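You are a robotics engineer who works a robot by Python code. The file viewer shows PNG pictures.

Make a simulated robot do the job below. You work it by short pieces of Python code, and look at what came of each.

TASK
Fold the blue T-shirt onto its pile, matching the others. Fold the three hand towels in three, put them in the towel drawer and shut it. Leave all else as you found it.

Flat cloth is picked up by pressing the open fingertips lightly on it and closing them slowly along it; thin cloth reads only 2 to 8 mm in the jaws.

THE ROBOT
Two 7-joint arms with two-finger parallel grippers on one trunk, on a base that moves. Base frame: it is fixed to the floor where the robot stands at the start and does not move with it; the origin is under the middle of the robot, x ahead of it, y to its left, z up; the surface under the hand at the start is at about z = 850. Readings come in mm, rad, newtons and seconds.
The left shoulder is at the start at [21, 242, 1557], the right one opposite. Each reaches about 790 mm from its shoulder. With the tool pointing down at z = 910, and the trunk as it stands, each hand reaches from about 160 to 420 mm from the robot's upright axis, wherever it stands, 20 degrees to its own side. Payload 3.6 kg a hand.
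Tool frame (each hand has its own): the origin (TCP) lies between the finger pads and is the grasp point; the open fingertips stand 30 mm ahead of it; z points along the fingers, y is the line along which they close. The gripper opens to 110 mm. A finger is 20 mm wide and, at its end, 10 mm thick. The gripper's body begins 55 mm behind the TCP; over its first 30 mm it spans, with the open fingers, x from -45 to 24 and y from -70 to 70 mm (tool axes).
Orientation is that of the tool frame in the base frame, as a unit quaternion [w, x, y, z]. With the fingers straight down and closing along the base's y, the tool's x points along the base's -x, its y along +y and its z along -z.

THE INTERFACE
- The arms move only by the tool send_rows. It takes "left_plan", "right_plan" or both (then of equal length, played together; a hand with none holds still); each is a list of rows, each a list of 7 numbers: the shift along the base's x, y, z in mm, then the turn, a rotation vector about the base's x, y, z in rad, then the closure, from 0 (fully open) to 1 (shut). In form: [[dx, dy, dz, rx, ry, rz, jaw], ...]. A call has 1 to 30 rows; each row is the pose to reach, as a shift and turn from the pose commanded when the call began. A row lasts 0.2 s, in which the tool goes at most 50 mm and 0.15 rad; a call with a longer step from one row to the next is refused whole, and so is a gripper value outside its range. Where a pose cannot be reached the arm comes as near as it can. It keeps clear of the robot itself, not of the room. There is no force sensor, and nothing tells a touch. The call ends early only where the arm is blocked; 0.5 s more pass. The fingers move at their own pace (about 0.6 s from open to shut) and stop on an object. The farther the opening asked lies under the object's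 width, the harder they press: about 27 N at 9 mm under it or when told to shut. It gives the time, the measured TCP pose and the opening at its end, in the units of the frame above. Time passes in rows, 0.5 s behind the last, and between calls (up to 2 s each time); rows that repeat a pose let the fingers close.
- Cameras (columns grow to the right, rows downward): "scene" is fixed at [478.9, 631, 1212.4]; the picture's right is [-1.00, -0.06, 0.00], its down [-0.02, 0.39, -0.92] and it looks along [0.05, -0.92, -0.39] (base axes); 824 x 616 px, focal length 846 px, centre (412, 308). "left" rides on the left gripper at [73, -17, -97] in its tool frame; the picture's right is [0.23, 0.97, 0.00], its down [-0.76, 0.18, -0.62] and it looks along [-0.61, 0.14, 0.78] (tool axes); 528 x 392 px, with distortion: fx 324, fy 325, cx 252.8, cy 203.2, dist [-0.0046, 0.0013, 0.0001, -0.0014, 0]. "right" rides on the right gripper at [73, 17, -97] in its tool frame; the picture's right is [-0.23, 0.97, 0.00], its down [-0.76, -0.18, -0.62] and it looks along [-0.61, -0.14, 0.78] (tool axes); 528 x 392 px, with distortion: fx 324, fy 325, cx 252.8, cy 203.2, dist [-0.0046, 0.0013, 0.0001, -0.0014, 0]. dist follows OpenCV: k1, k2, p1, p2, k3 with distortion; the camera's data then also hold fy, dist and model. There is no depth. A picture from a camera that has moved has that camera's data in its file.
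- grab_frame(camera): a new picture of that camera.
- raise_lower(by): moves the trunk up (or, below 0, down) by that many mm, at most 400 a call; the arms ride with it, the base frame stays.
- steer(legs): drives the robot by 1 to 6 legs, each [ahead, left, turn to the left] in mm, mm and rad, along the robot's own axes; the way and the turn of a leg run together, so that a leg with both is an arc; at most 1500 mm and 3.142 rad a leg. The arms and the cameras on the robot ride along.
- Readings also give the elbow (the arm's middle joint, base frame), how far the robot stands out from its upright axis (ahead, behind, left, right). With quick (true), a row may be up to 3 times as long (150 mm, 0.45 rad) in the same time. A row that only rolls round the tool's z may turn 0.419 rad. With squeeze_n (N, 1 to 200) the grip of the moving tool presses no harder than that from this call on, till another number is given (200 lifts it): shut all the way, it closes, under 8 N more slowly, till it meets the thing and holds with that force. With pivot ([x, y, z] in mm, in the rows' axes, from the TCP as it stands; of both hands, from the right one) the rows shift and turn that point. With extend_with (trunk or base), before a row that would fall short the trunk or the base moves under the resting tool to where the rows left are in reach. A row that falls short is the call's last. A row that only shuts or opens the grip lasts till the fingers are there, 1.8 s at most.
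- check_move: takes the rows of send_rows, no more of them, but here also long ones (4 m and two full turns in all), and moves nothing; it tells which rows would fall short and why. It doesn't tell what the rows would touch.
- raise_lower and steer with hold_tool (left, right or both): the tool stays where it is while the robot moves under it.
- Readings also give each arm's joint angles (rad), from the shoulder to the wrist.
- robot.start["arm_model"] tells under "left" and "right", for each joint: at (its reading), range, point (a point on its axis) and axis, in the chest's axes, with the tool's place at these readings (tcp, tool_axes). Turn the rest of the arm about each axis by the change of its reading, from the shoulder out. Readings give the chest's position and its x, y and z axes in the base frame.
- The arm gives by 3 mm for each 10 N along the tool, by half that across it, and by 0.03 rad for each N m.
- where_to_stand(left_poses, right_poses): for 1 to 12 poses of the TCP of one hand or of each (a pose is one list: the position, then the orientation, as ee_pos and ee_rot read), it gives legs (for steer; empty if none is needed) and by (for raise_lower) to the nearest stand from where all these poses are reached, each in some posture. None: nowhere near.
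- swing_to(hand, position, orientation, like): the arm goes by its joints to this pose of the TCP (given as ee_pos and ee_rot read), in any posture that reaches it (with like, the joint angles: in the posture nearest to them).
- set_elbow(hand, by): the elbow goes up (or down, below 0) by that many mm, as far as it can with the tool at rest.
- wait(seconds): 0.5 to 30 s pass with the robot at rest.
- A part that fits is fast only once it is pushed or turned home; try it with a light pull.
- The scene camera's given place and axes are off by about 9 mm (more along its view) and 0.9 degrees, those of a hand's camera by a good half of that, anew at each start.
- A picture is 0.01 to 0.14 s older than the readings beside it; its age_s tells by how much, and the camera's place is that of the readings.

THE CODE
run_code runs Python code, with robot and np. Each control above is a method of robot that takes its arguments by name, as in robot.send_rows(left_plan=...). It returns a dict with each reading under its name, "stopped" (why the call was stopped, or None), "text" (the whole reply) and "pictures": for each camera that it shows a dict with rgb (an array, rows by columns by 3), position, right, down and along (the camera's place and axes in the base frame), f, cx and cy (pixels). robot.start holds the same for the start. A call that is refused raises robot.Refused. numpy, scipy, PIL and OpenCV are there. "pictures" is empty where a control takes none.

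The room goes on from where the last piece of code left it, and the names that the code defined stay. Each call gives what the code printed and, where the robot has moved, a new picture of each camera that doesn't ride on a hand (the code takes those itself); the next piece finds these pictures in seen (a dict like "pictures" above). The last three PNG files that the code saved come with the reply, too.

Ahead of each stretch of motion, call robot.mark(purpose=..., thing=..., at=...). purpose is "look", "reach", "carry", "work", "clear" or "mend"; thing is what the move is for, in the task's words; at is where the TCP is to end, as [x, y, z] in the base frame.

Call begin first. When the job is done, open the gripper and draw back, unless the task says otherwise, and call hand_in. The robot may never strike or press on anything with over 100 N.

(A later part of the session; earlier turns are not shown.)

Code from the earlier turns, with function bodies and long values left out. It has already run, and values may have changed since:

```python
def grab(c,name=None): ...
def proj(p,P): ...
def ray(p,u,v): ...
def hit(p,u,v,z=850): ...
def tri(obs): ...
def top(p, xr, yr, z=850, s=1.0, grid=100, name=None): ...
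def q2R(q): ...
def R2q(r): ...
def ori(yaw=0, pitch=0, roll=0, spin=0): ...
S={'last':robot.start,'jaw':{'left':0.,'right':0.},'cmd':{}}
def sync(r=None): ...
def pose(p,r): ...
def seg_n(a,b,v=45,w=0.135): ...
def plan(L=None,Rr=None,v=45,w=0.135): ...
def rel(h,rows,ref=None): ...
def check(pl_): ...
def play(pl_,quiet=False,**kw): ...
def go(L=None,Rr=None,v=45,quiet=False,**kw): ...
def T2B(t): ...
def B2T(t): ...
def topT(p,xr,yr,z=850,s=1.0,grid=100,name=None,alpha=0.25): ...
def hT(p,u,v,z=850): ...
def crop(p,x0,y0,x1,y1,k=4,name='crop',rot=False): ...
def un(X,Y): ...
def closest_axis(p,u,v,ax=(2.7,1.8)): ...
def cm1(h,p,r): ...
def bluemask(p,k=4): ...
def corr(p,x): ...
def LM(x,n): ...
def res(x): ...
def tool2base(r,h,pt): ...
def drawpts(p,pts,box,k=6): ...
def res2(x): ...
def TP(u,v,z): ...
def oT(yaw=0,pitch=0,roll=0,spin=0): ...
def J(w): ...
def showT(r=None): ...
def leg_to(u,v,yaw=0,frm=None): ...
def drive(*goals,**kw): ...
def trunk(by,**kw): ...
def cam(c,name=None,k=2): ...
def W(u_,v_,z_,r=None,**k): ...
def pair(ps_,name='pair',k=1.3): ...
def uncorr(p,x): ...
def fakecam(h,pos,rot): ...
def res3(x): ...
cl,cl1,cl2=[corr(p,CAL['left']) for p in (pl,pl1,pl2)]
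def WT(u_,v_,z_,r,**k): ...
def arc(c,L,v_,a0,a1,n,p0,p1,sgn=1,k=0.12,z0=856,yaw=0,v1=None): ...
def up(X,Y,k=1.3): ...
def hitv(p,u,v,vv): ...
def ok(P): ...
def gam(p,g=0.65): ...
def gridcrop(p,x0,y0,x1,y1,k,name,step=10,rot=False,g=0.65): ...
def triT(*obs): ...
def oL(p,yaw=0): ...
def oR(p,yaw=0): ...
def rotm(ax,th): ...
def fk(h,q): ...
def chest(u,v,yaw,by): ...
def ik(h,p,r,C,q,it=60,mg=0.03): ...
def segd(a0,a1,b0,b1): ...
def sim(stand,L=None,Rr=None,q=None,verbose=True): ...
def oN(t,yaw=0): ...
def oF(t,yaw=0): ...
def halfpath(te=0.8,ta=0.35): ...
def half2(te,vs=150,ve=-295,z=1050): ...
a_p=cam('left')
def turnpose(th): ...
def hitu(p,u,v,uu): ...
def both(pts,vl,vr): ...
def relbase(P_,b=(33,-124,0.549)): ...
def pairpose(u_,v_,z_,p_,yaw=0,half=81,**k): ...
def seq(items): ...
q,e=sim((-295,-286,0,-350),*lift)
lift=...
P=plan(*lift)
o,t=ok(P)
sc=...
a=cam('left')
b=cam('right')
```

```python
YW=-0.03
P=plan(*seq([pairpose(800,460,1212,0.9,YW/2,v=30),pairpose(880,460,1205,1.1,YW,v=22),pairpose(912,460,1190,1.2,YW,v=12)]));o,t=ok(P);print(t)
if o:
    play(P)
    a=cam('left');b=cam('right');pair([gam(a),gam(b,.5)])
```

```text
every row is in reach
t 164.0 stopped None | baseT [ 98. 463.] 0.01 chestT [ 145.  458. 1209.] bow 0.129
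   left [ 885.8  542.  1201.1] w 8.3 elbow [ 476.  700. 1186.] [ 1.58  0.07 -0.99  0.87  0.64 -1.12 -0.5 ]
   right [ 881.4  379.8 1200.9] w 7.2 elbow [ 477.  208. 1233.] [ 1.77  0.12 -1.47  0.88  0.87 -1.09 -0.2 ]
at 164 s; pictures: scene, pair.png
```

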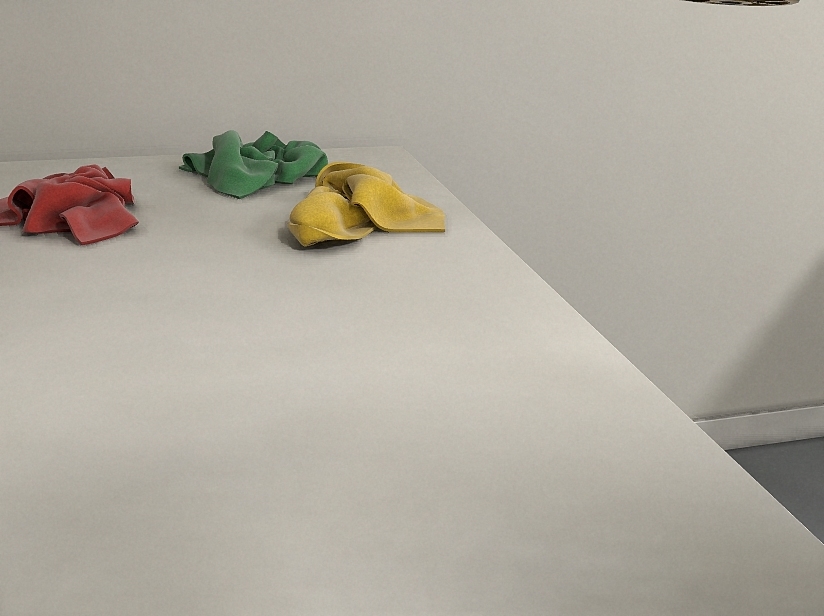

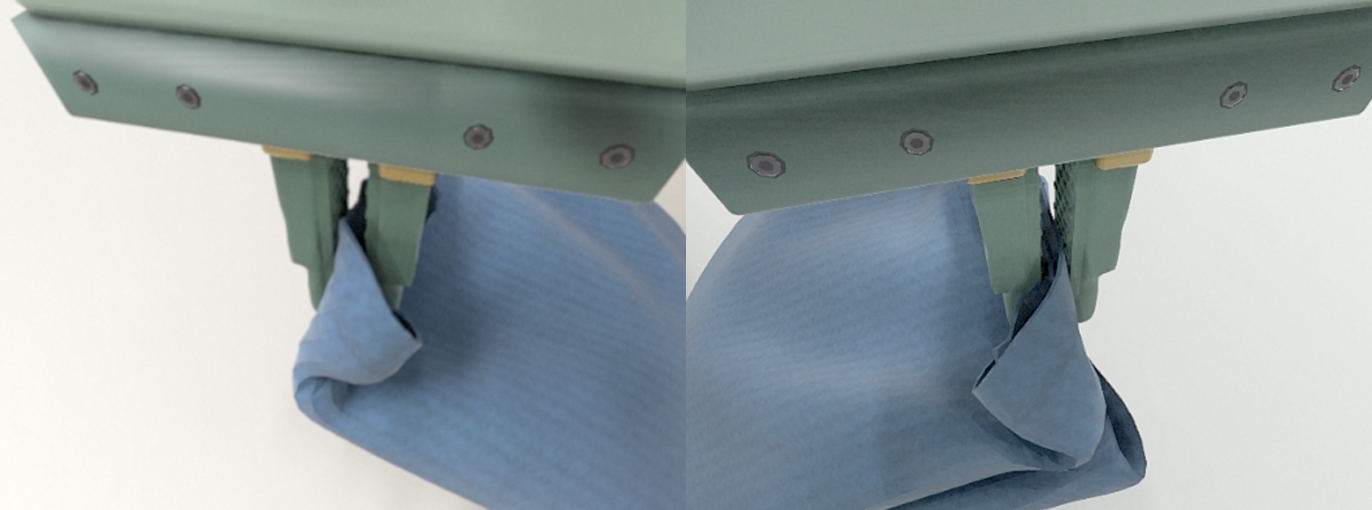

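```python
pts=[(900,1162,1.15),(888,1140,1.12),(848,1108,1.05),(795,1065,1.0),(745,1015,1.03),(705,962,1.12),(680,925,1.2)]
P=plan(*seq([pairpose(u_,460,z_,p_,YW,v=24) for u_,z_,p_ in pts]));o,t=ok(P);print(t)
if o:
    play(P)
    a=cam('left');b=cam('right');pair([gam(a),gam(b,.5)])
```

```text
every row is in reach
t 169.3 stopped None | baseT [ 98. 463.] 0.01 chestT [ 145.  458. 1209.] bow 0.129
   left [653.6 541.7 936.1] w 8.3 elbow [359. 812. 989.] [ 0.83  0.45 -1.21  1.88  0.12 -1.52  0.18]
   right [648.7 380.1 936.2] w 7.0 elbow [ 429.  108. 1078.] [ 1.26  0.45 -1.74  1.87  0.42 -1.77  0.74]
at 169 s; pictures: scene, pair.png
```

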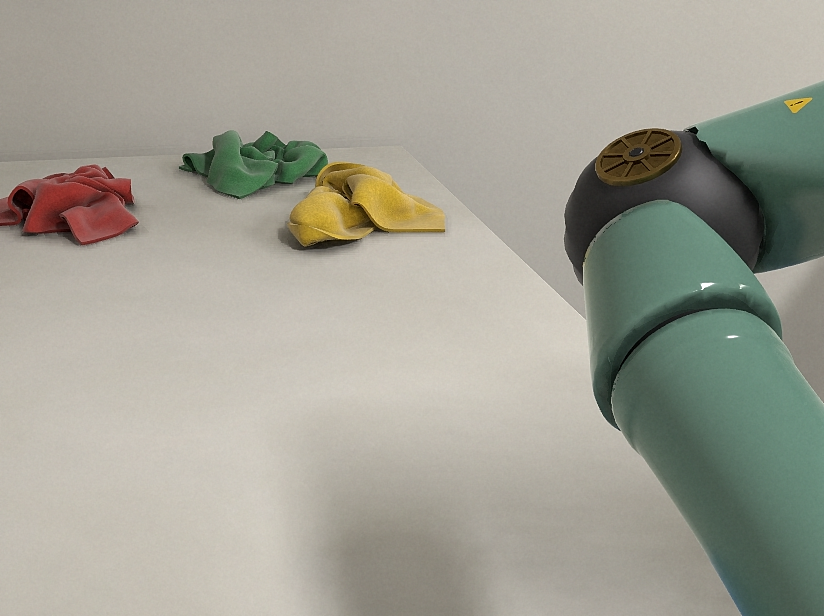

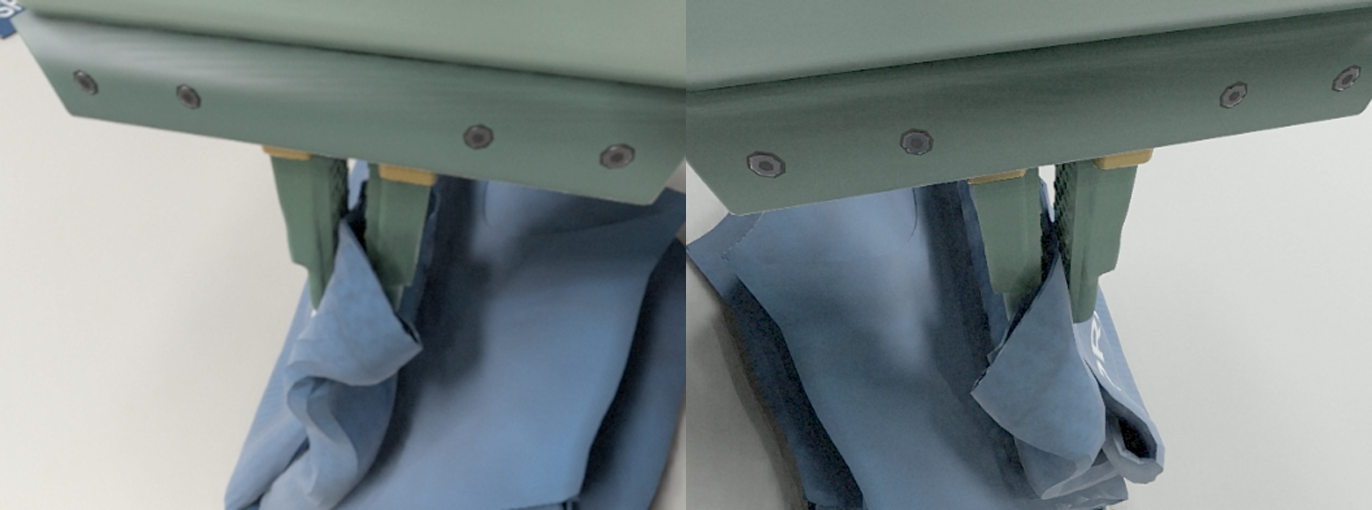

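```python
print('left shoulder',triT((a,*up(578,497)),(cl1,405,131),(a_p,*up(8,722))))
print('right shoulder',triT((b,*up(862,505)),(cl1,297,77)))
print('right tip',triT((b,*up(735,272)),(cl1,337.8,72.5)))
print('left tip',triT((a,*up(652,268)),(cl1,394.5,103.5)))
print('packet far-left',[hT(a,*up(224,497),z) for z in (890,905,920)])
crop(gam(a),100,0,400,200,3.5,'crop',True);crop(gam(b,.5),100,0,400,200,3.5,'crop2',True);
```

```text
left shoulder (array([634., 596., 871.]), [[-7.6, -4.7], [0.1, 0.0], [0.0, 1.4]])
right shoulder (array([645., 329., 866.]), [[3.7, -13.1], [1.5, 1.3]])
right tip (array([602., 389., 862.]), [[2.2, 2.9], [-0.6, 0.2]])
left tip (array([606., 538., 859.]), [[-21.2, 7.8], [-1.4, 3.1]])
packet far-left [array([1220.6,  558. ,  890. ]), array([1065.5,  573.3,  905. ]), array([910.3, 588.6, 920. ])]
at 169 s; pictures: crop.png, crop2.png
```

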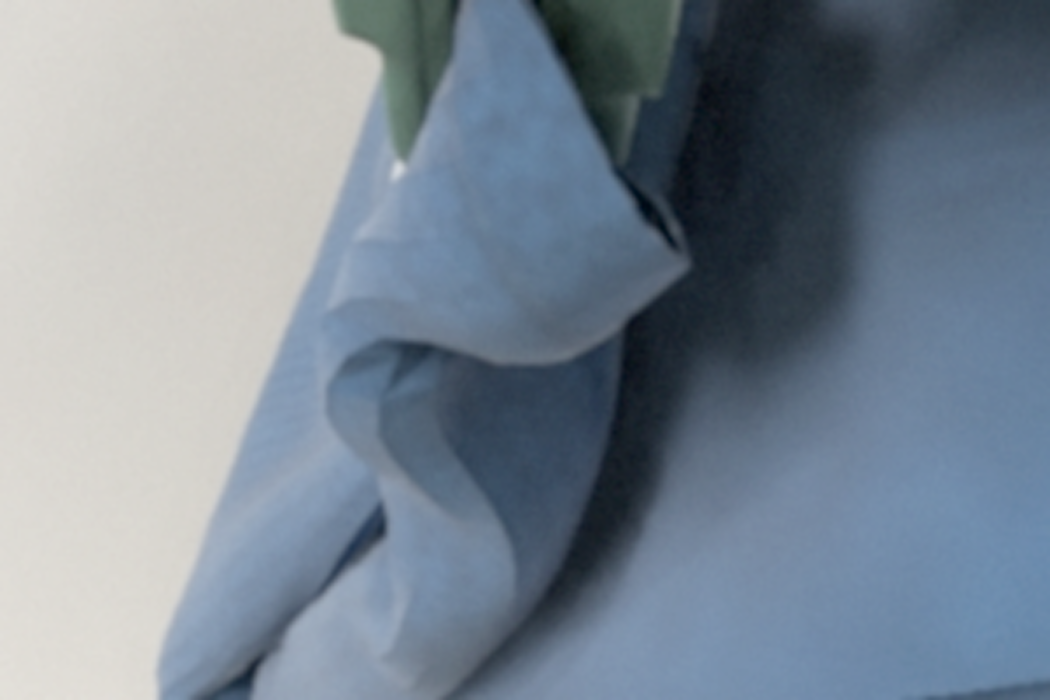

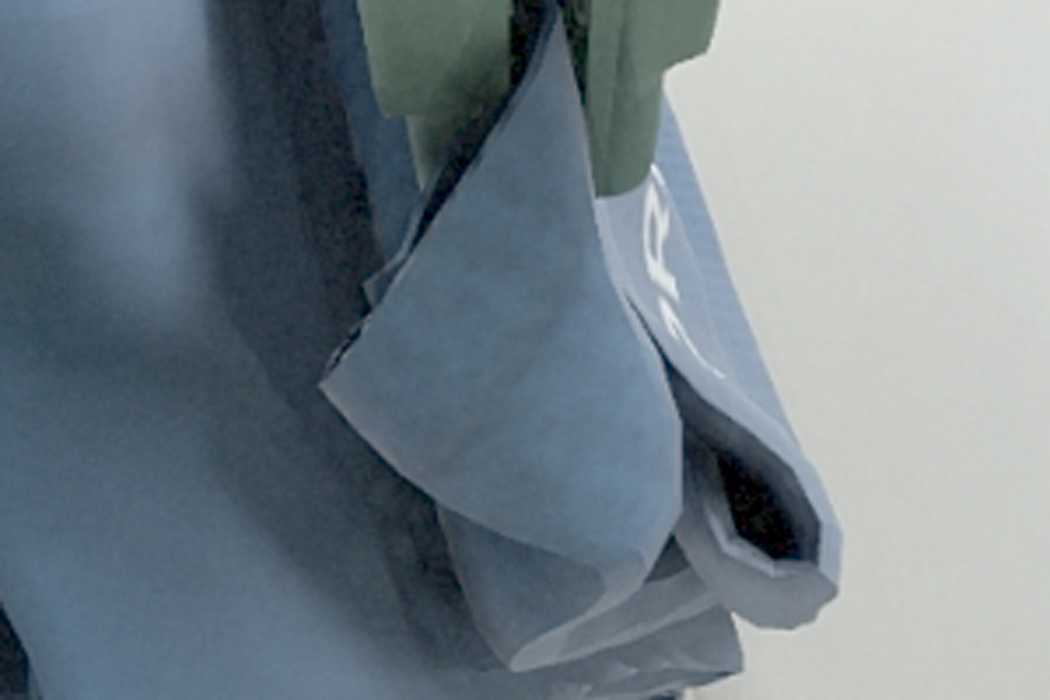

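```python
P=plan(*seq([pairpose(657,461,916,1.2,YW,v=10),pairpose(661,461,896,1.18,YW,v=10)]));o,t=ok(P);print(t)
if o:
    play(P)
    a0=cam('left');b0=cam('right')
    robot.mark(purpose='clear',thing='blue T-shirt',at=TP(520,461,1100).tolist())
    P=plan(*seq([pairpose(660,461,899,1.18,YW,j=J(24),n=3),pairpose(585,461,903,1.18,YW,v=15),pairpose(545,461,940,1.0,YW,v=30)]));o,t=ok(P);print(t)
    if o: play(P)
    a=cam('left');b=cam('right');pair([gam(a0),gam(b0,.5),gam(a),gam(b,.5)])
```

```text
every row is in reach
t 171.2 stopped None | baseT [ 98. 463.] 0.01 chestT [ 144.  458. 1209.] bow 0.129
   left [634.2 542.2 909.8] w 8.5 elbow [344. 814. 977.] [ 0.76  0.46 -1.23  1.88  0.06 -1.51  0.21]
   right [629.4 380.7 908.3] w 7.0 elbow [ 422.  110. 1063.] [ 1.21  0.44 -1.77  1.87  0.38 -1.79  0.78]
every row is in reach
t 174.4 stopped None | baseT [ 98. 463.] 0.01 chestT [ 145.  458. 1209.] bow 0.129
   left [521.1 542.5 957. ] w 24.3 elbow [294. 803. 941.] [ 0.54  0.42 -1.07  2.34  0.37 -2.05  0.15]
   right [517.2 380.4 957.1] w 24.3 elbow [ 384.   99. 1017.] [ 0.98  0.48 -1.51  2.32  0.75 -2.35  0.8 ]
at 174 s; pictures: scene, pair.png
```

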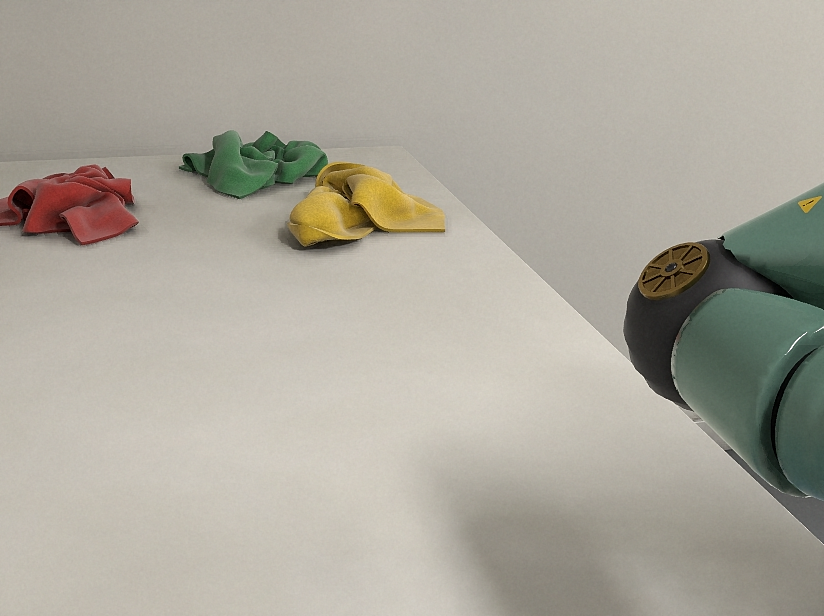

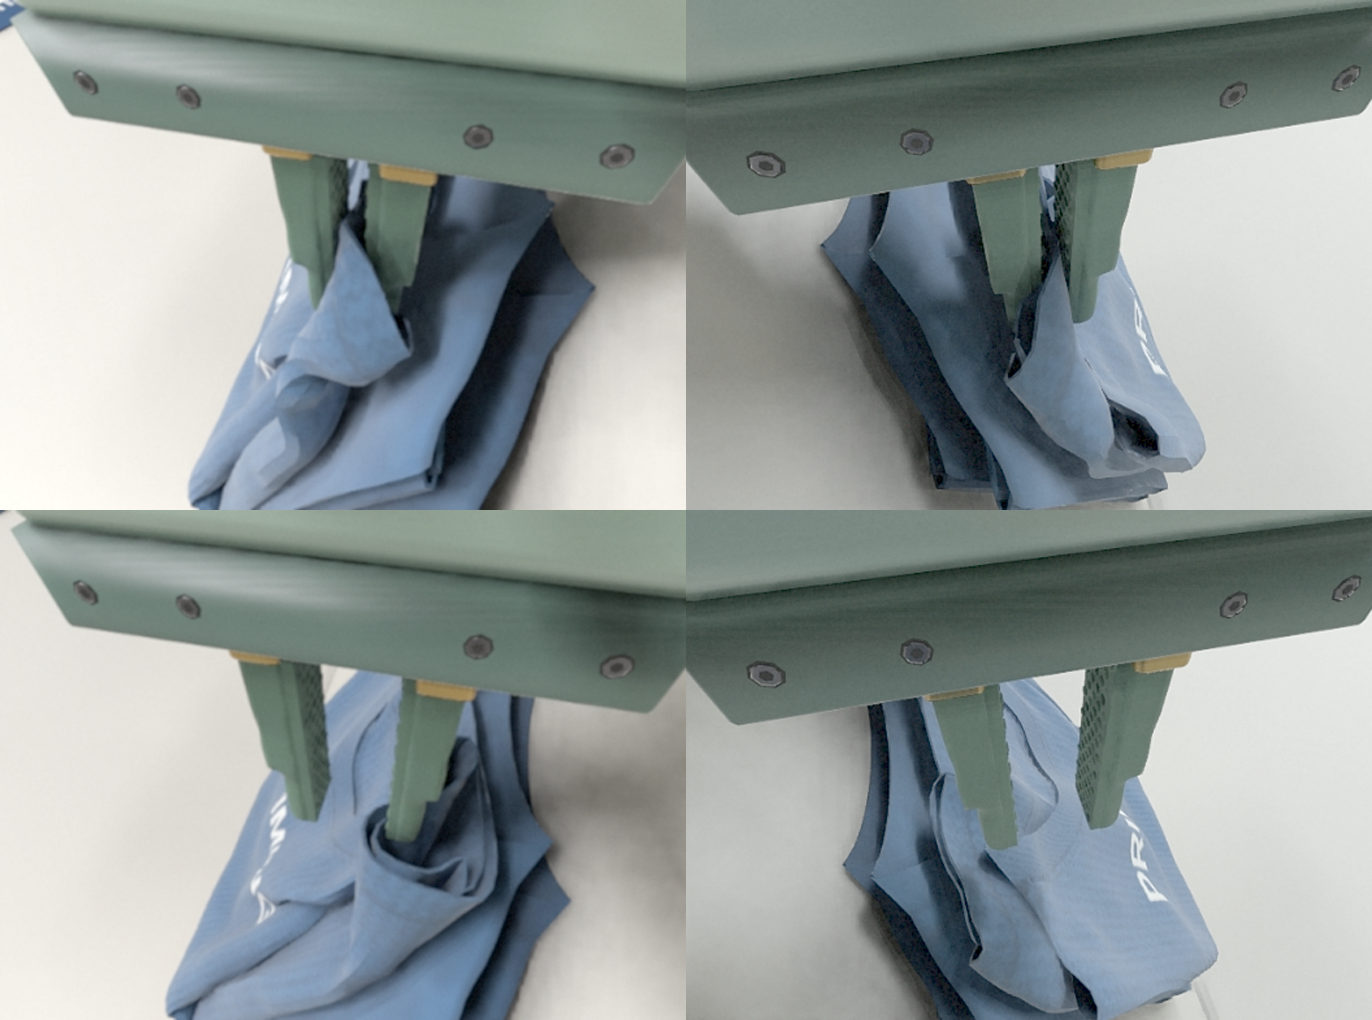

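```python
gridcrop(a,100,0,420,260,3.6,'crop',rot=True,step=20);gridcrop(b,100,0,420,260,3.6,'crop2',rot=True,step=20,g=.5);
```

```text
at 174 s; pictures: crop.png, crop2.png
```

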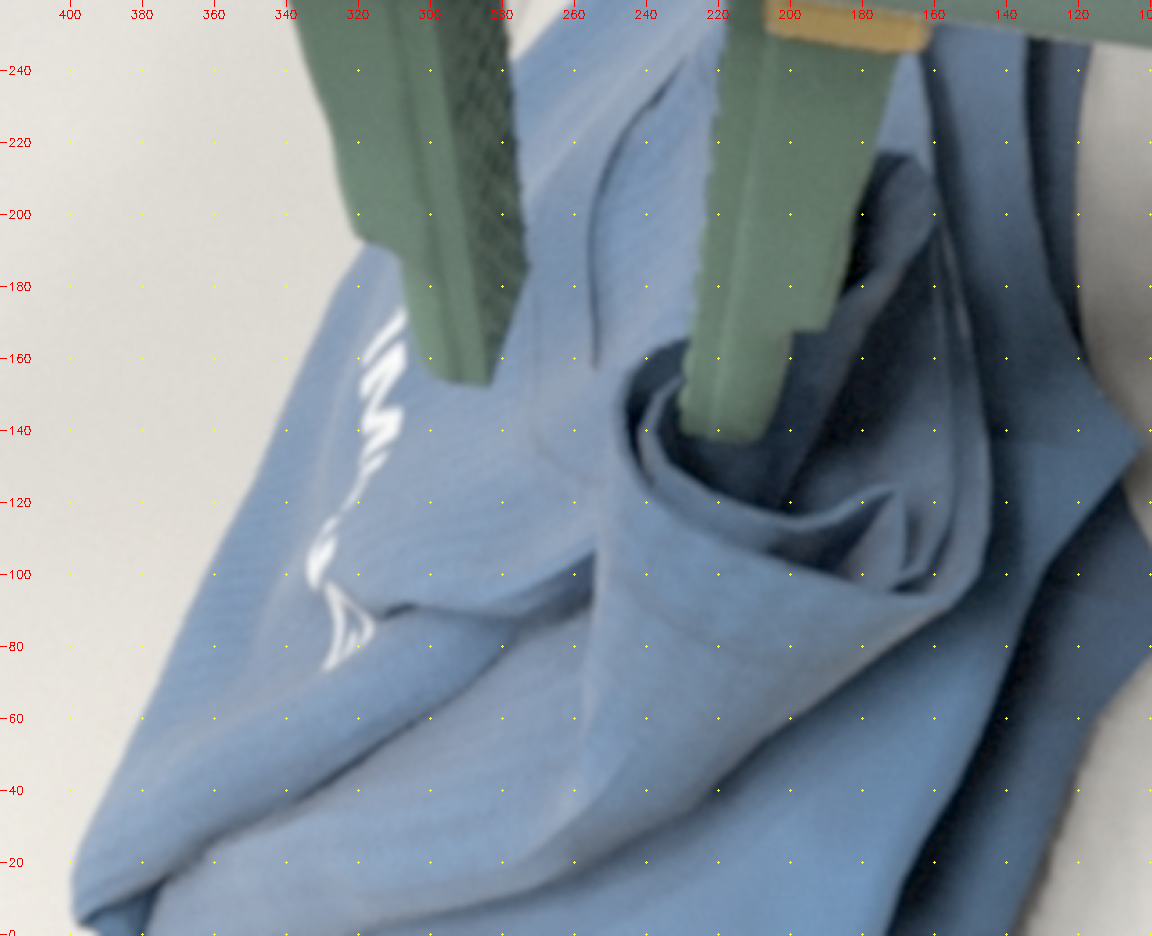

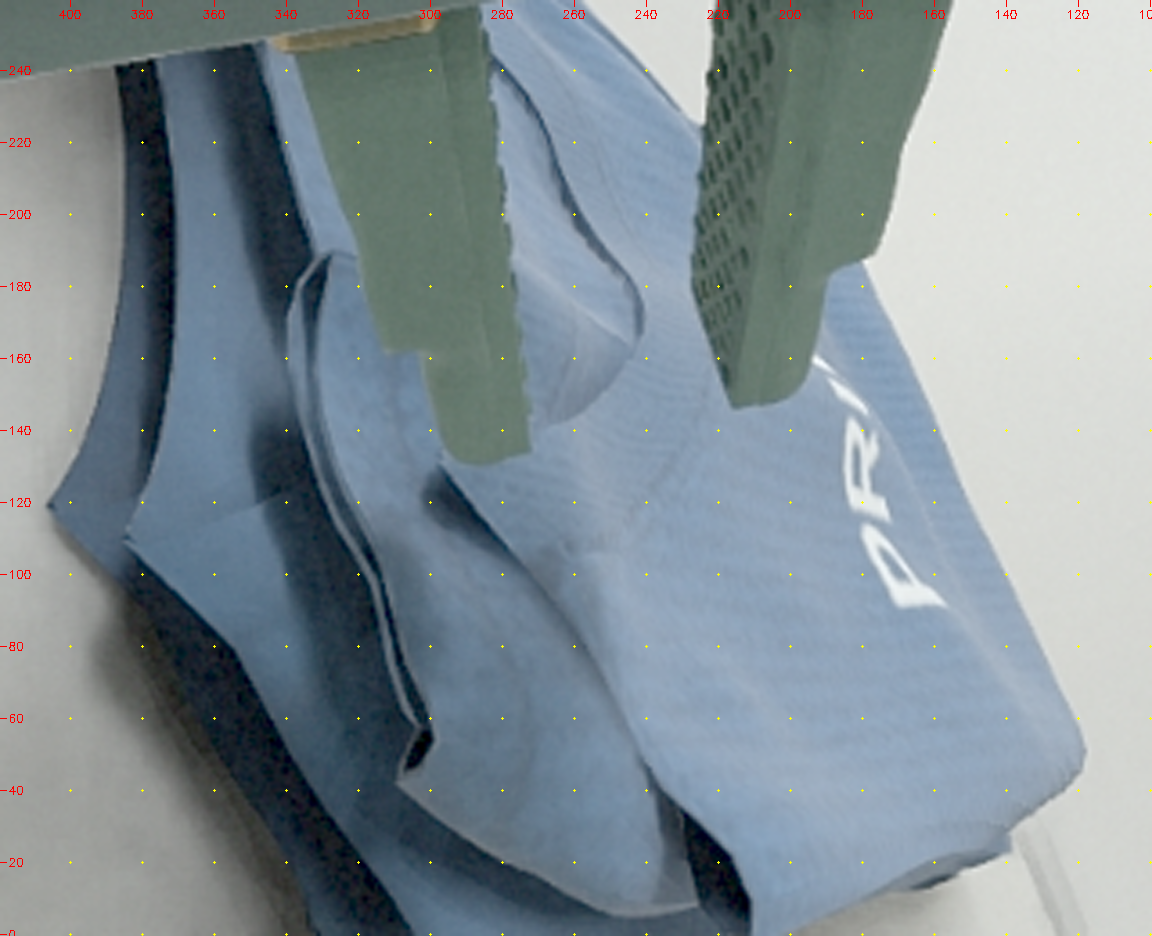

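```python
P=plan([WT(640,590,1150,oL(0.35),j=J(100))],[WT(640,330,1150,oR(0.35),j=J(100))]);o,t=ok(P);print(t)
if o:
    play(P)
    a=cam('left');b=cam('right');pair([gam(a),gam(b,.5)])
    topT(gam(a),(520,1020),(260,680),z=895,s=1.8,name='tl',grid=50);topT(gam(b,.5),(520,1020),(260,680),z=895,s=1.8,name='tr',grid=50);
```

```text
every row is in reach
t 177.2 stopped None | baseT [ 98. 463.] 0.01 chestT [ 145.  458. 1208.] bow 0.13
   left [ 628.8  590.  1178.8] w 99.7 elbow [ 447.  828. 1240.] [ 1.78  0.51 -1.19  1.7   2.22 -2.33  0.4 ]
   right [ 628.8  329.8 1179.2] w 99.5 elbow [ 454.   97. 1223.] [ 1.71  0.48 -1.09  1.7   2.26 -2.46  0.49]
at 177 s; pictures: scene, pair.png, tl.png, tr.png
```

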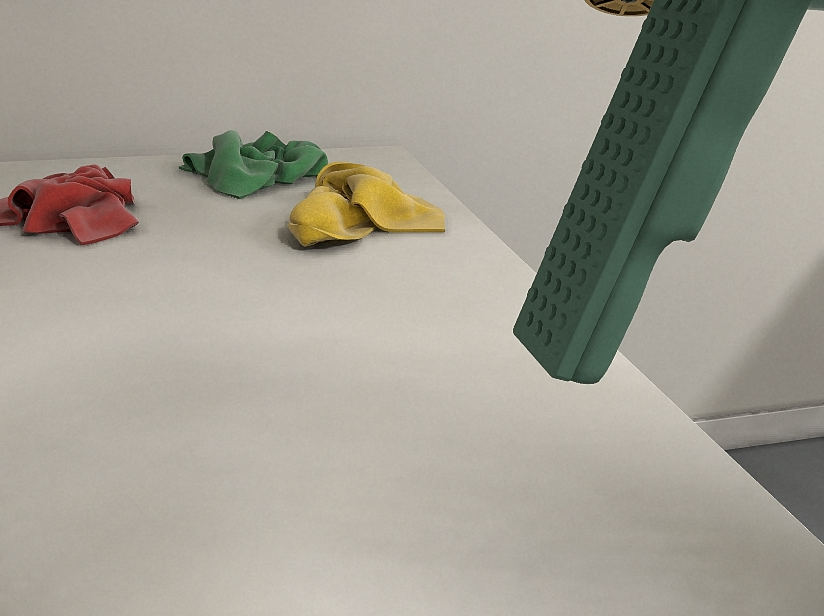

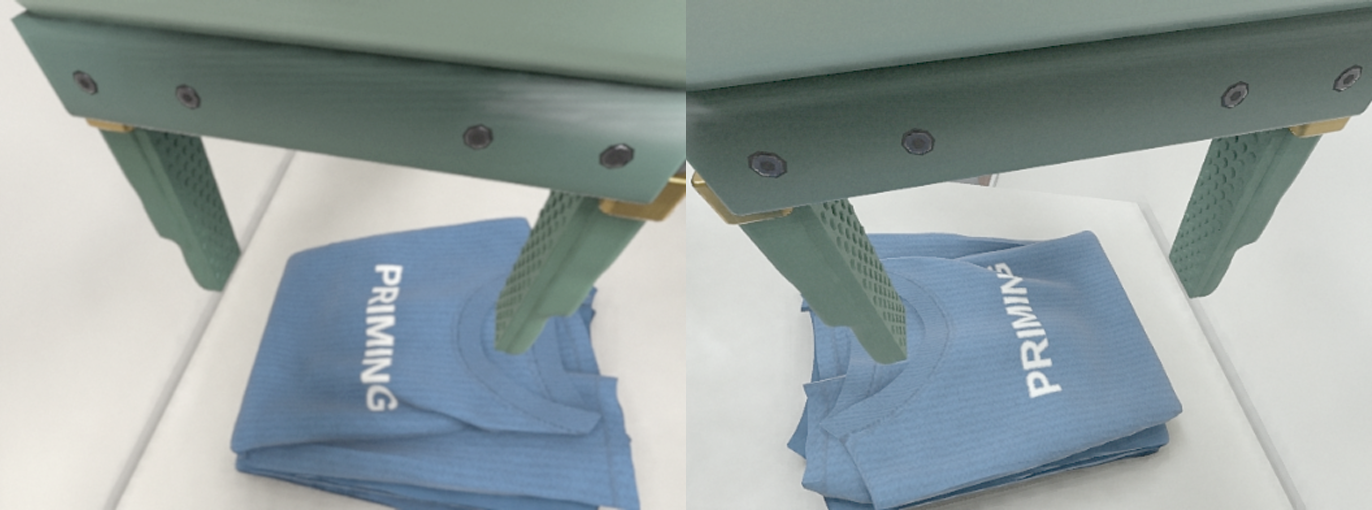

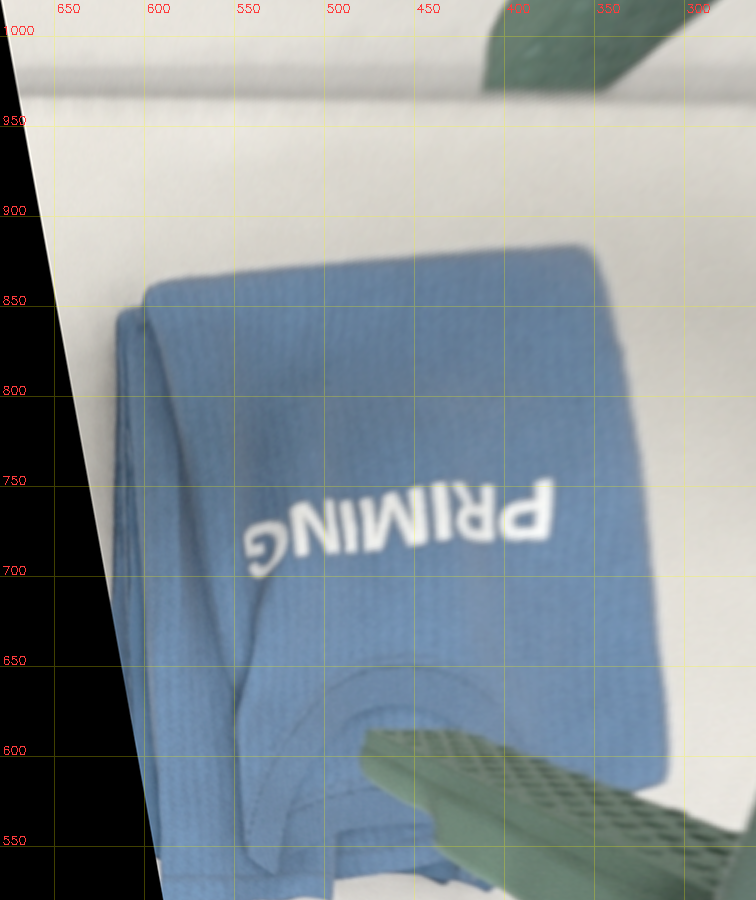

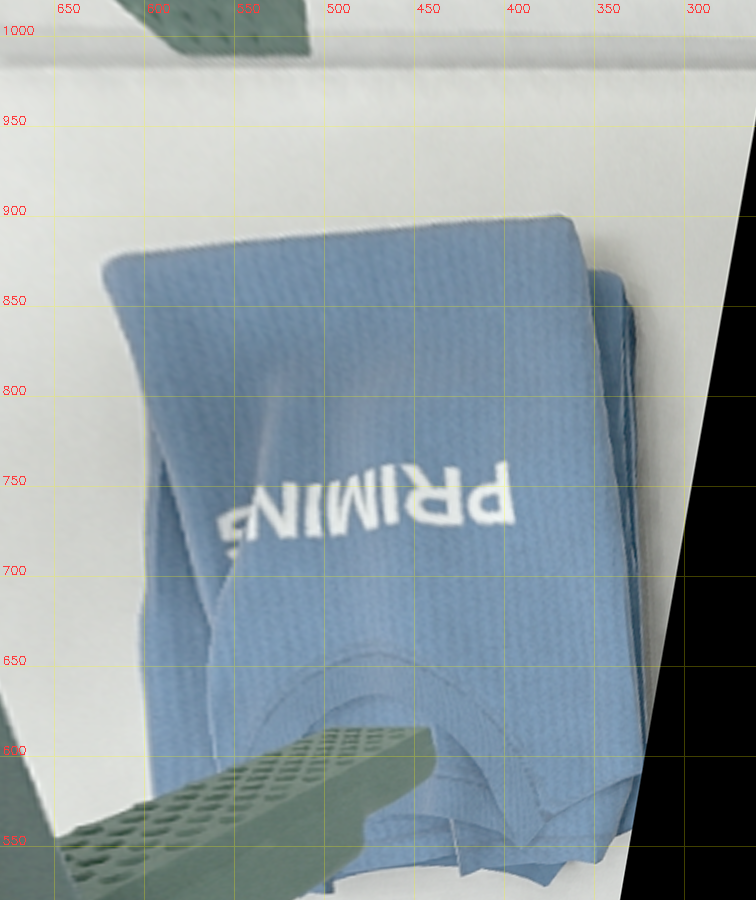

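```python
gridcrop(a,20,0,380,250,3.4,'crop',rot=True,step=20);gridcrop(b,120,0,480,250,3.4,'crop2',rot=True,step=20,g=.5);
print('lowered: left tips',hT(a0,*up(596,287),856),hT(a0,*up(553,207),866),'right tips',hT(b0,*up(821,244),856),hT(b0,*up(870,254),866))
print('wall edge',hT(a,*up(200,345),850),hT(b,*up(1230,370),850))
```

```text
lowered: left tips [593.5 555.1 856. ] [594.  532.8 866. ] right tips [590.1 392.6 856. ] [597.8 388.6 866. ]
wall edge [1007.5  471.1  850. ] [1043.2  419.4  850. ]
at 177 s; pictures: crop.png, crop2.png
```

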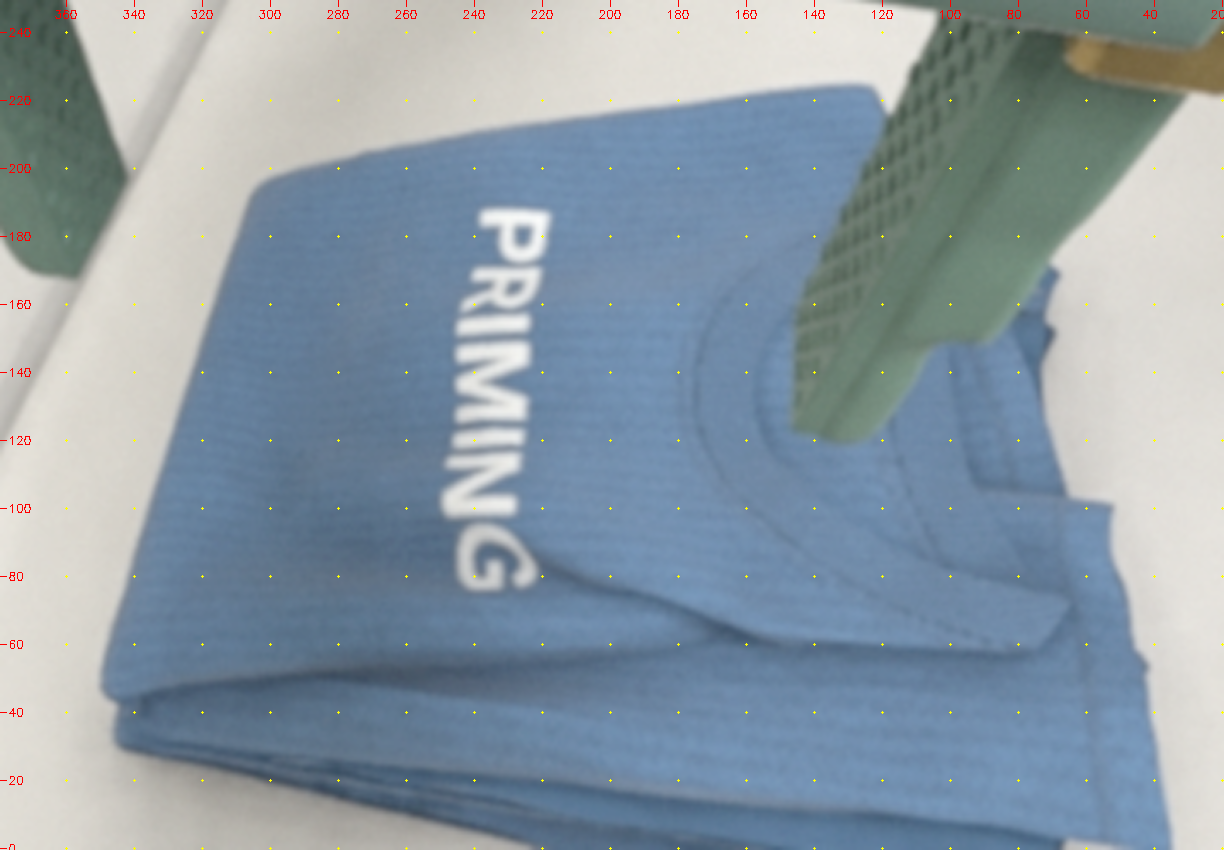

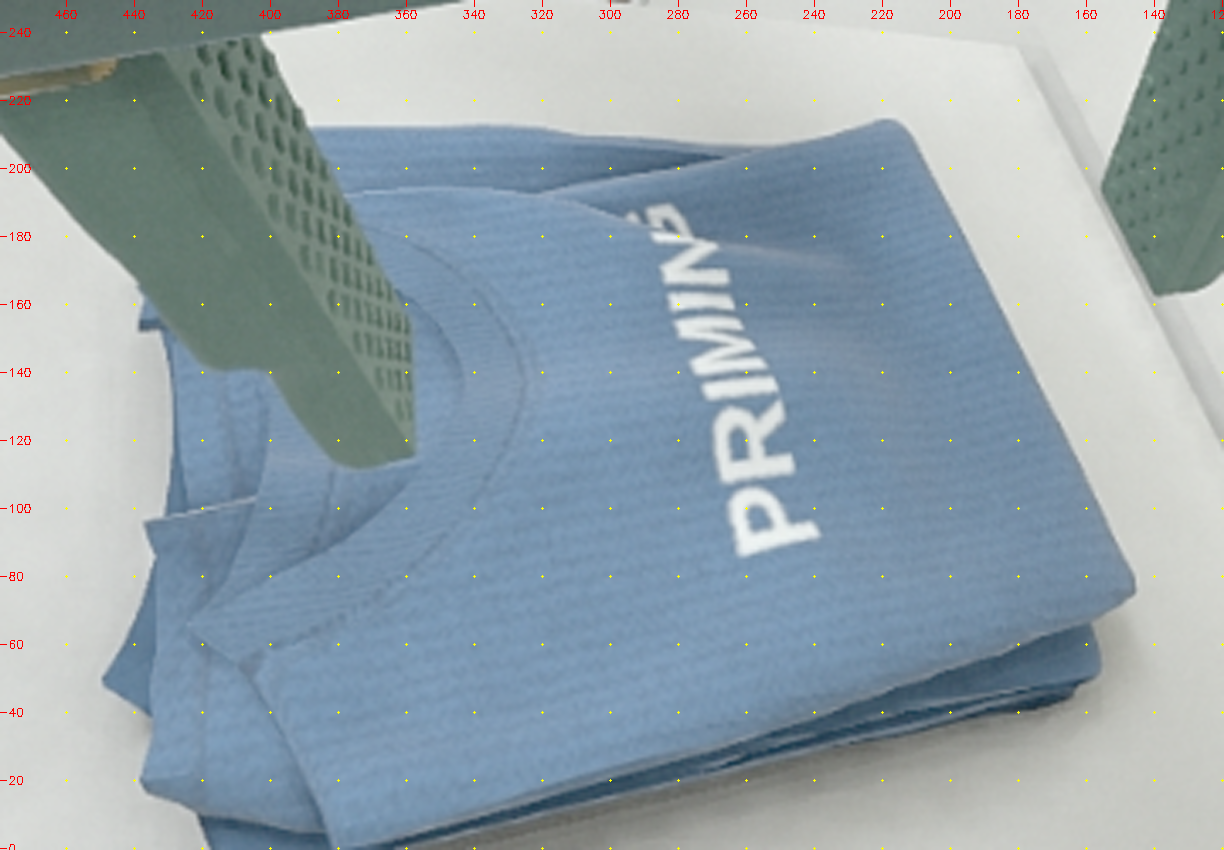

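```python
print('pile right tip',hT(b,449,50,866),hT(a,68,170,866),triT((b,449,50),(a,68,170)))
print('pile far right',hT(b,157,52,872),'lower',hT(b,165,43,855),'far left',hT(a,344,30,872))
print('pile left tip?',hT(a,42,54,858))
print('P',triT((a,238,188),(b,239,91)),triT((a,218,187),(b,261,86)))
print('collar',triT((a,180,130),(b,324,140)))
print('fold R',triT((a,303,195),(b,147,76)),'fold L',triT((a,348,46),(b,216,214)))
print('flap corner L',triT((a,52,101),(b,438,153)),'flap corner R',triT((a,69,152),(b,436,96)))
```

```text
pile right tip [524.5 387.2 866. ] [521.  387.8 866. ] (array([523., 387., 866.]), [[1.9, -0.1], [1.5, -0.1]])
pile far right [882.1 341.  872. ] lower [876.3 335.  855. ] far left [859.5 611.5 872. ]
pile left tip? [511.5 530.7 858. ]
P (array([748., 389., 917.]), [[2.3, 0.6], [2.7, -0.7]]) (array([719., 388., 912.]), [[2.9, 0.7], [3.5, -0.8]])
collar (array([656., 471., 900.]), [[1.4, 0.2], [1.3, -0.2]])
fold R (array([879., 360., 906.]), [[3.0, 1.3], [4.0, -1.3]]) fold L (array([850., 601., 914.]), [[4.4, 1.5], [3.0, -1.1]])
flap corner L (array([522., 496., 895.]), [[2.9, 0.1], [2.5, 0.2]]) flap corner R (array([530., 428., 886.]), [[2.8, -0.1], [3.1, -0.0]])
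at 177 s; pictures: none, as the robot has not moved
```

```python
P=plan(None,[WT(490,440,990,oT(0.07,0.35),j=J(90)),WT(497,458,900,oT(0.07,0.35)),WT(500,458,855,oT(0.07,0.35),v=25),WT(540,458,855,oT(0.055,0.35),v=12)]);o,t=ok(P);print(t)
if o:
    robot.mark(purpose='mend',thing='the pile: push it back to its place',at=TP(590,458,883).tolist())
    play(P)
    a2=cam('left');b2=cam('right');pair([gam(a),gam(a2),gam(b2,.5),gam(b2,.5)])
```

```text
every row is in reach
t 181.9 stopped None | baseT [ 98. 463.] 0.01 chestT [ 145.  458. 1209.] bow 0.129
   left [ 628.1  590.  1179.1] w 99.7 elbow [ 448.  829. 1240.] [ 1.78  0.51 -1.19  1.7   2.22 -2.33  0.4 ]
   right [529.4 457.  883.4] w 90.4 elbow [ 454.  166. 1098.] [ 1.35  0.26 -1.67  1.85  1.41 -1.8   2.16]
at 182 s; pictures: scene, pair.png
```

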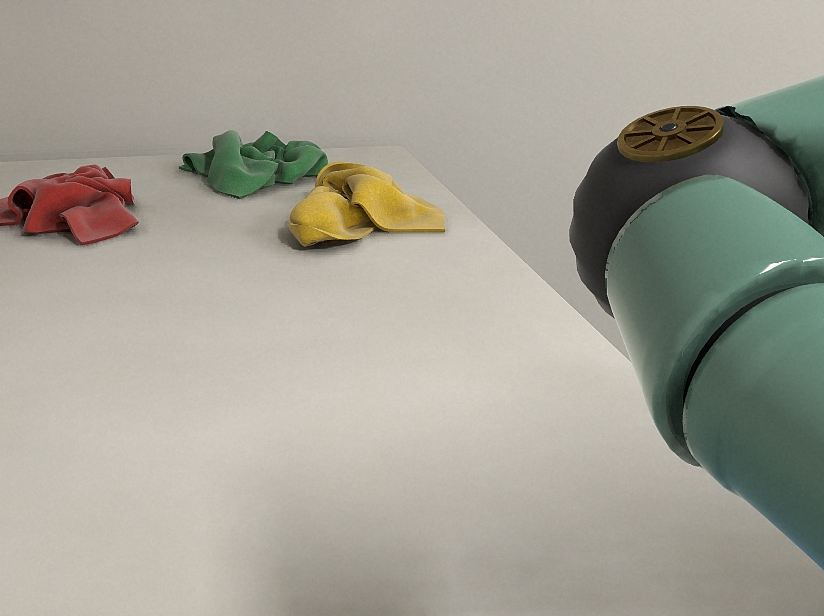

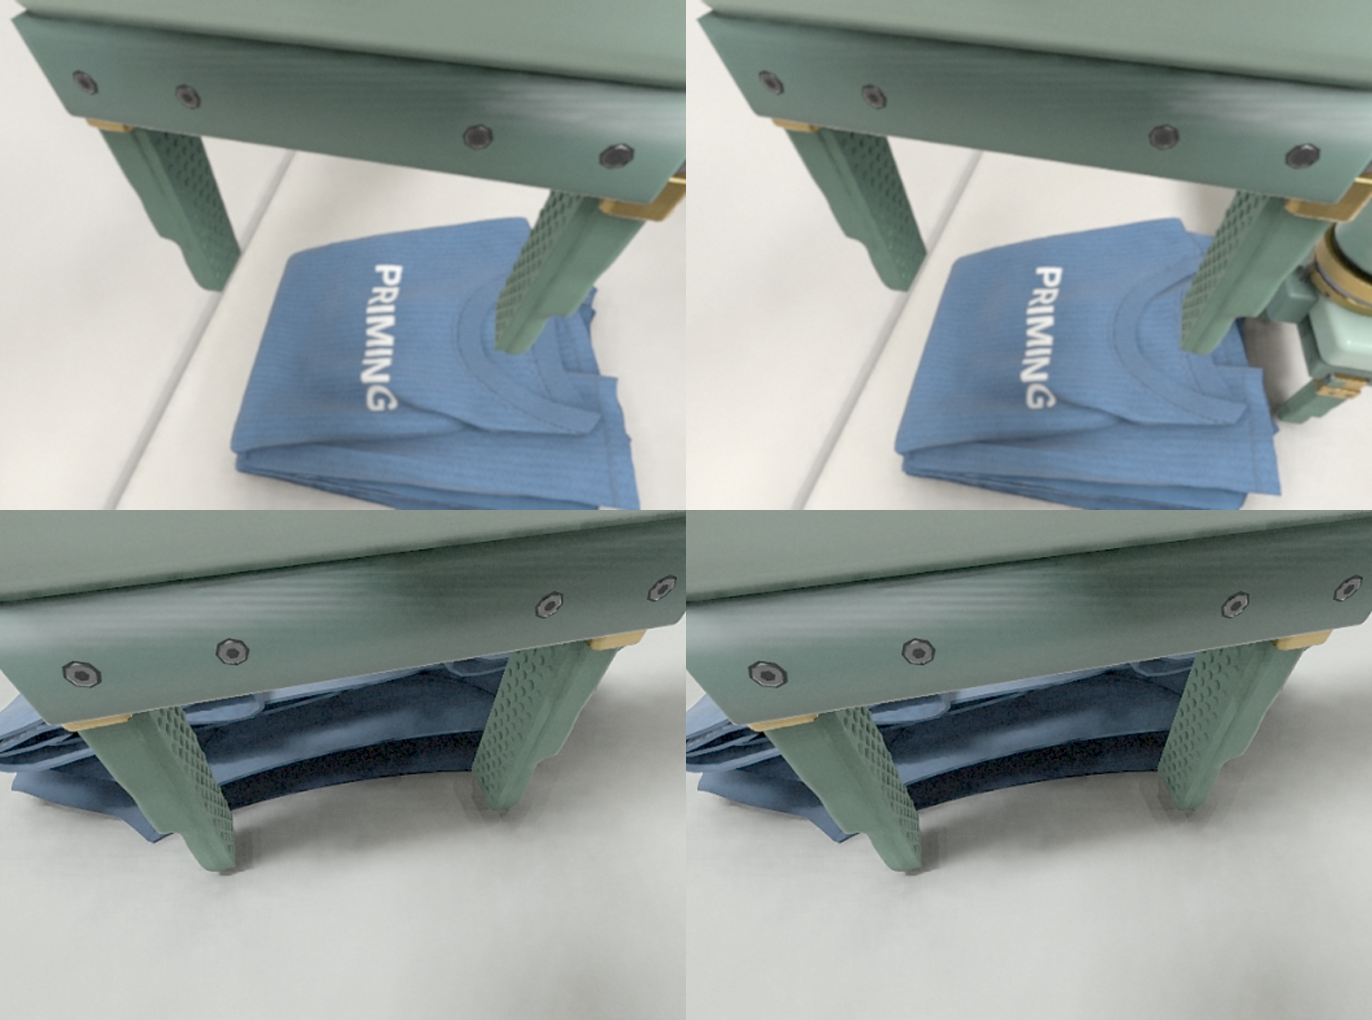

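```python
fl=hT(a2,*up(903,471),872);fl0=hT(a,*up(237,470),872);tl_=hT(b2,*up(153,841),856);print(fl0,fl,'left tip',tl_,hT(a2,*up(1279,432),858))
P=plan(None,[WT(588,459,855,oT(0.01,0.35),v=14),WT(545,459,870,oT(0.01,0.35),v=25),WT(560,400,1010,oT(-0.5,0.35)),WT(640,330,1150,oR(0.35),j=J(100))]);o,t=ok(P);print(t)
if o:
    play(P)
    a=cam('left');b=cam('right');pair([gam(a),gam(b,.5)])
    topT(gam(b,.5),(520,1020),(260,680),z=872,s=1.8,name='tr',grid=50);
```

```text
[860.4 612.2 872. ] [884.9 616.8 872. ] left tip [548.4 537.1 856. ] [538.7 528.9 858. ]
every row is in reach
t 187.7 stopped None | baseT [ 98. 463.] 0.01 chestT [ 145.  458. 1208.] bow 0.129
   left [ 628.7  589.8 1178.6] w 99.7 elbow [ 448.  829. 1240.] [ 1.78  0.51 -1.19  1.7   2.22 -2.33  0.4 ]
   right [ 629.7  329.3 1178.2] w 100.6 elbow [ 454.   96. 1226.] [ 1.72  0.48 -1.11  1.69  2.25 -2.44  0.47]
at 188 s; pictures: scene, pair.png, tr.png
```

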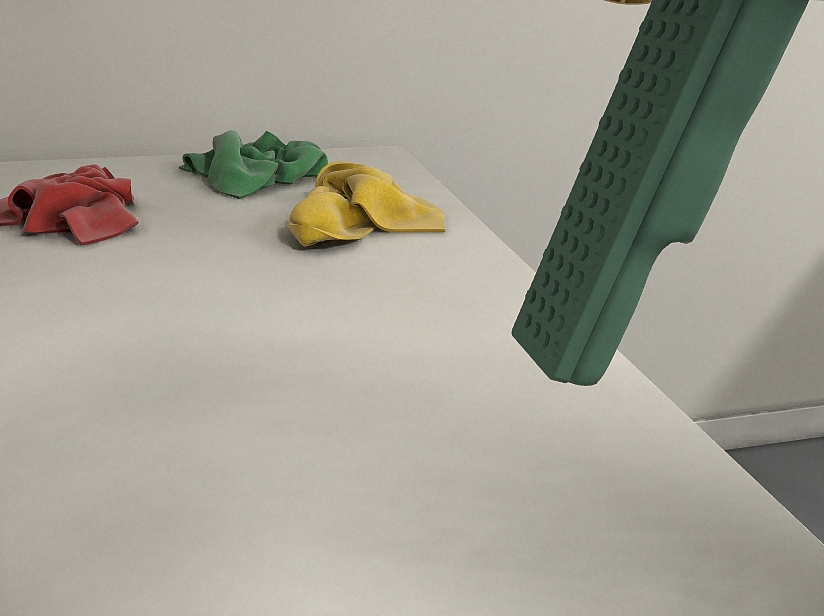

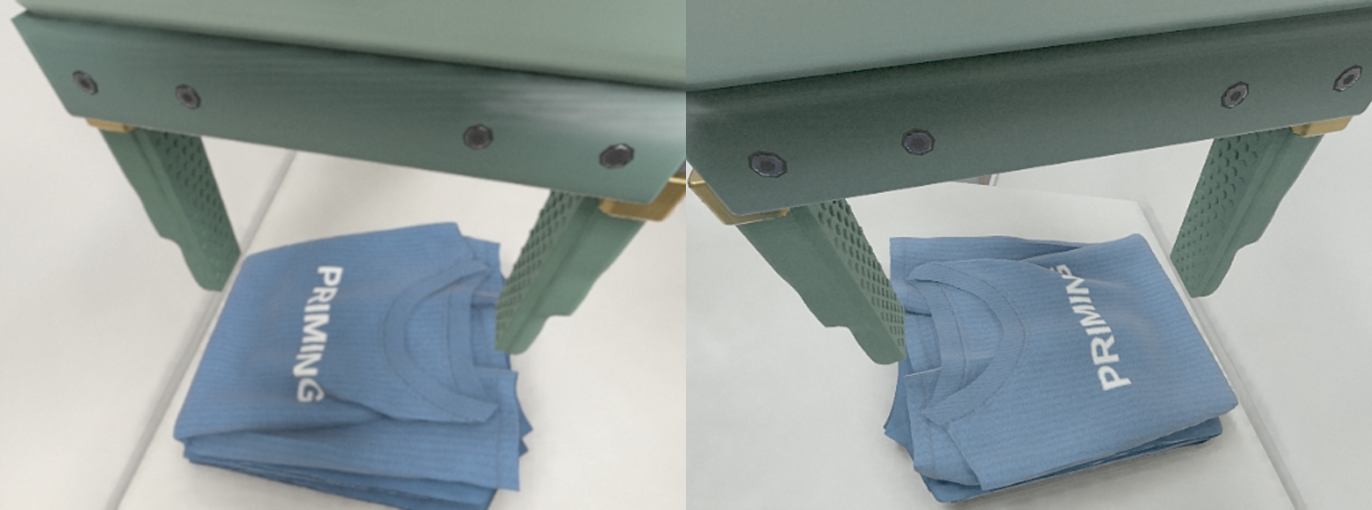

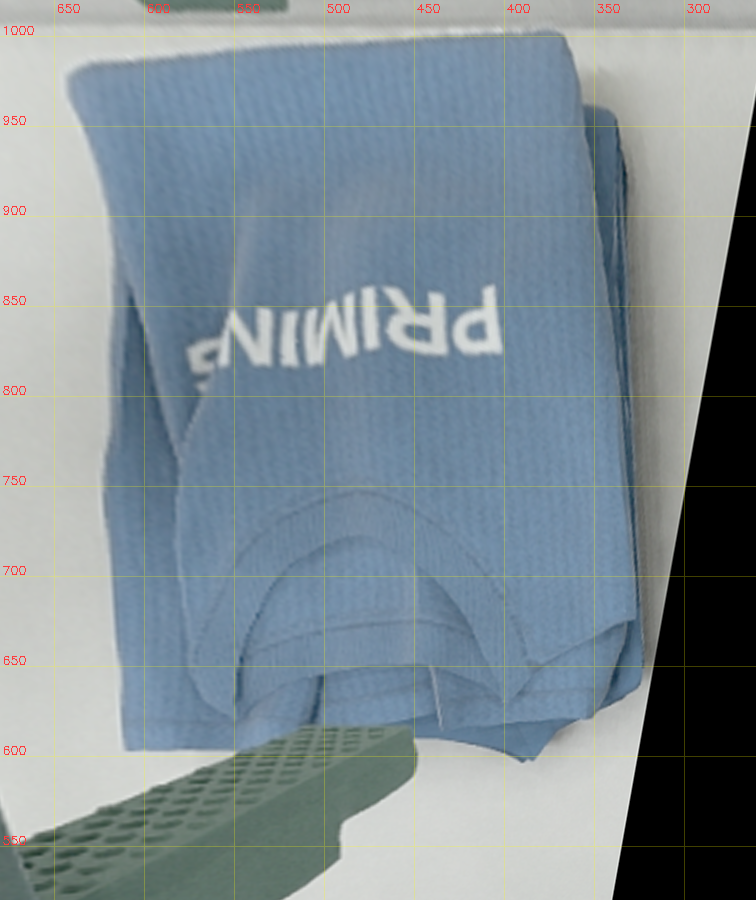

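```python
print('pile tip',hT(b,*up(884,431),866),'far right',hT(b,*up(1222,428),872),'far left',hT(a,*up(184,458),872))
robot.mark(purpose='reach',thing='yellow hand towel',at=TP(350,-560,1180).tolist())
drive((-190,-610,0))
a=cam('left');b=cam('right');sc=cam('scene');pair([gam(a),gam(b,.6)],k=1.3)
topT(gam(a),(250,750),(-1000,-450),z=865,s=1.8,name='tl',grid=50);topT(gam(b,.6),(250,750),(-1000,-450),z=865,s=1.8,name='tr',grid=50);print(S['last']['stands out'])
```

```text
pile tip [597.5 387.8 866. ] far right [958.8 342.8 872. ] far left [932.3 611.6 872. ]
t 194.8 stopped None | baseT [-197. -610.] -0.009 chestT [-151. -609. 1208.] bow 0.13
   left [ 333.  -481.  1178.6] w 99.7 elbow [ 153. -242. 1240.] [ 1.78  0.51 -1.19  1.7   2.22 -2.33  0.4 ]
   right [ 332.  -741.3 1178.4] w 100.6 elbow [ 154. -974. 1226.] [ 1.72  0.48 -1.11  1.69  2.25 -2.44  0.47]
[600.0, 310.0, 440.0, 440.0]
at 195 s; pictures: scene, pair.png, tl.png, tr.png
```

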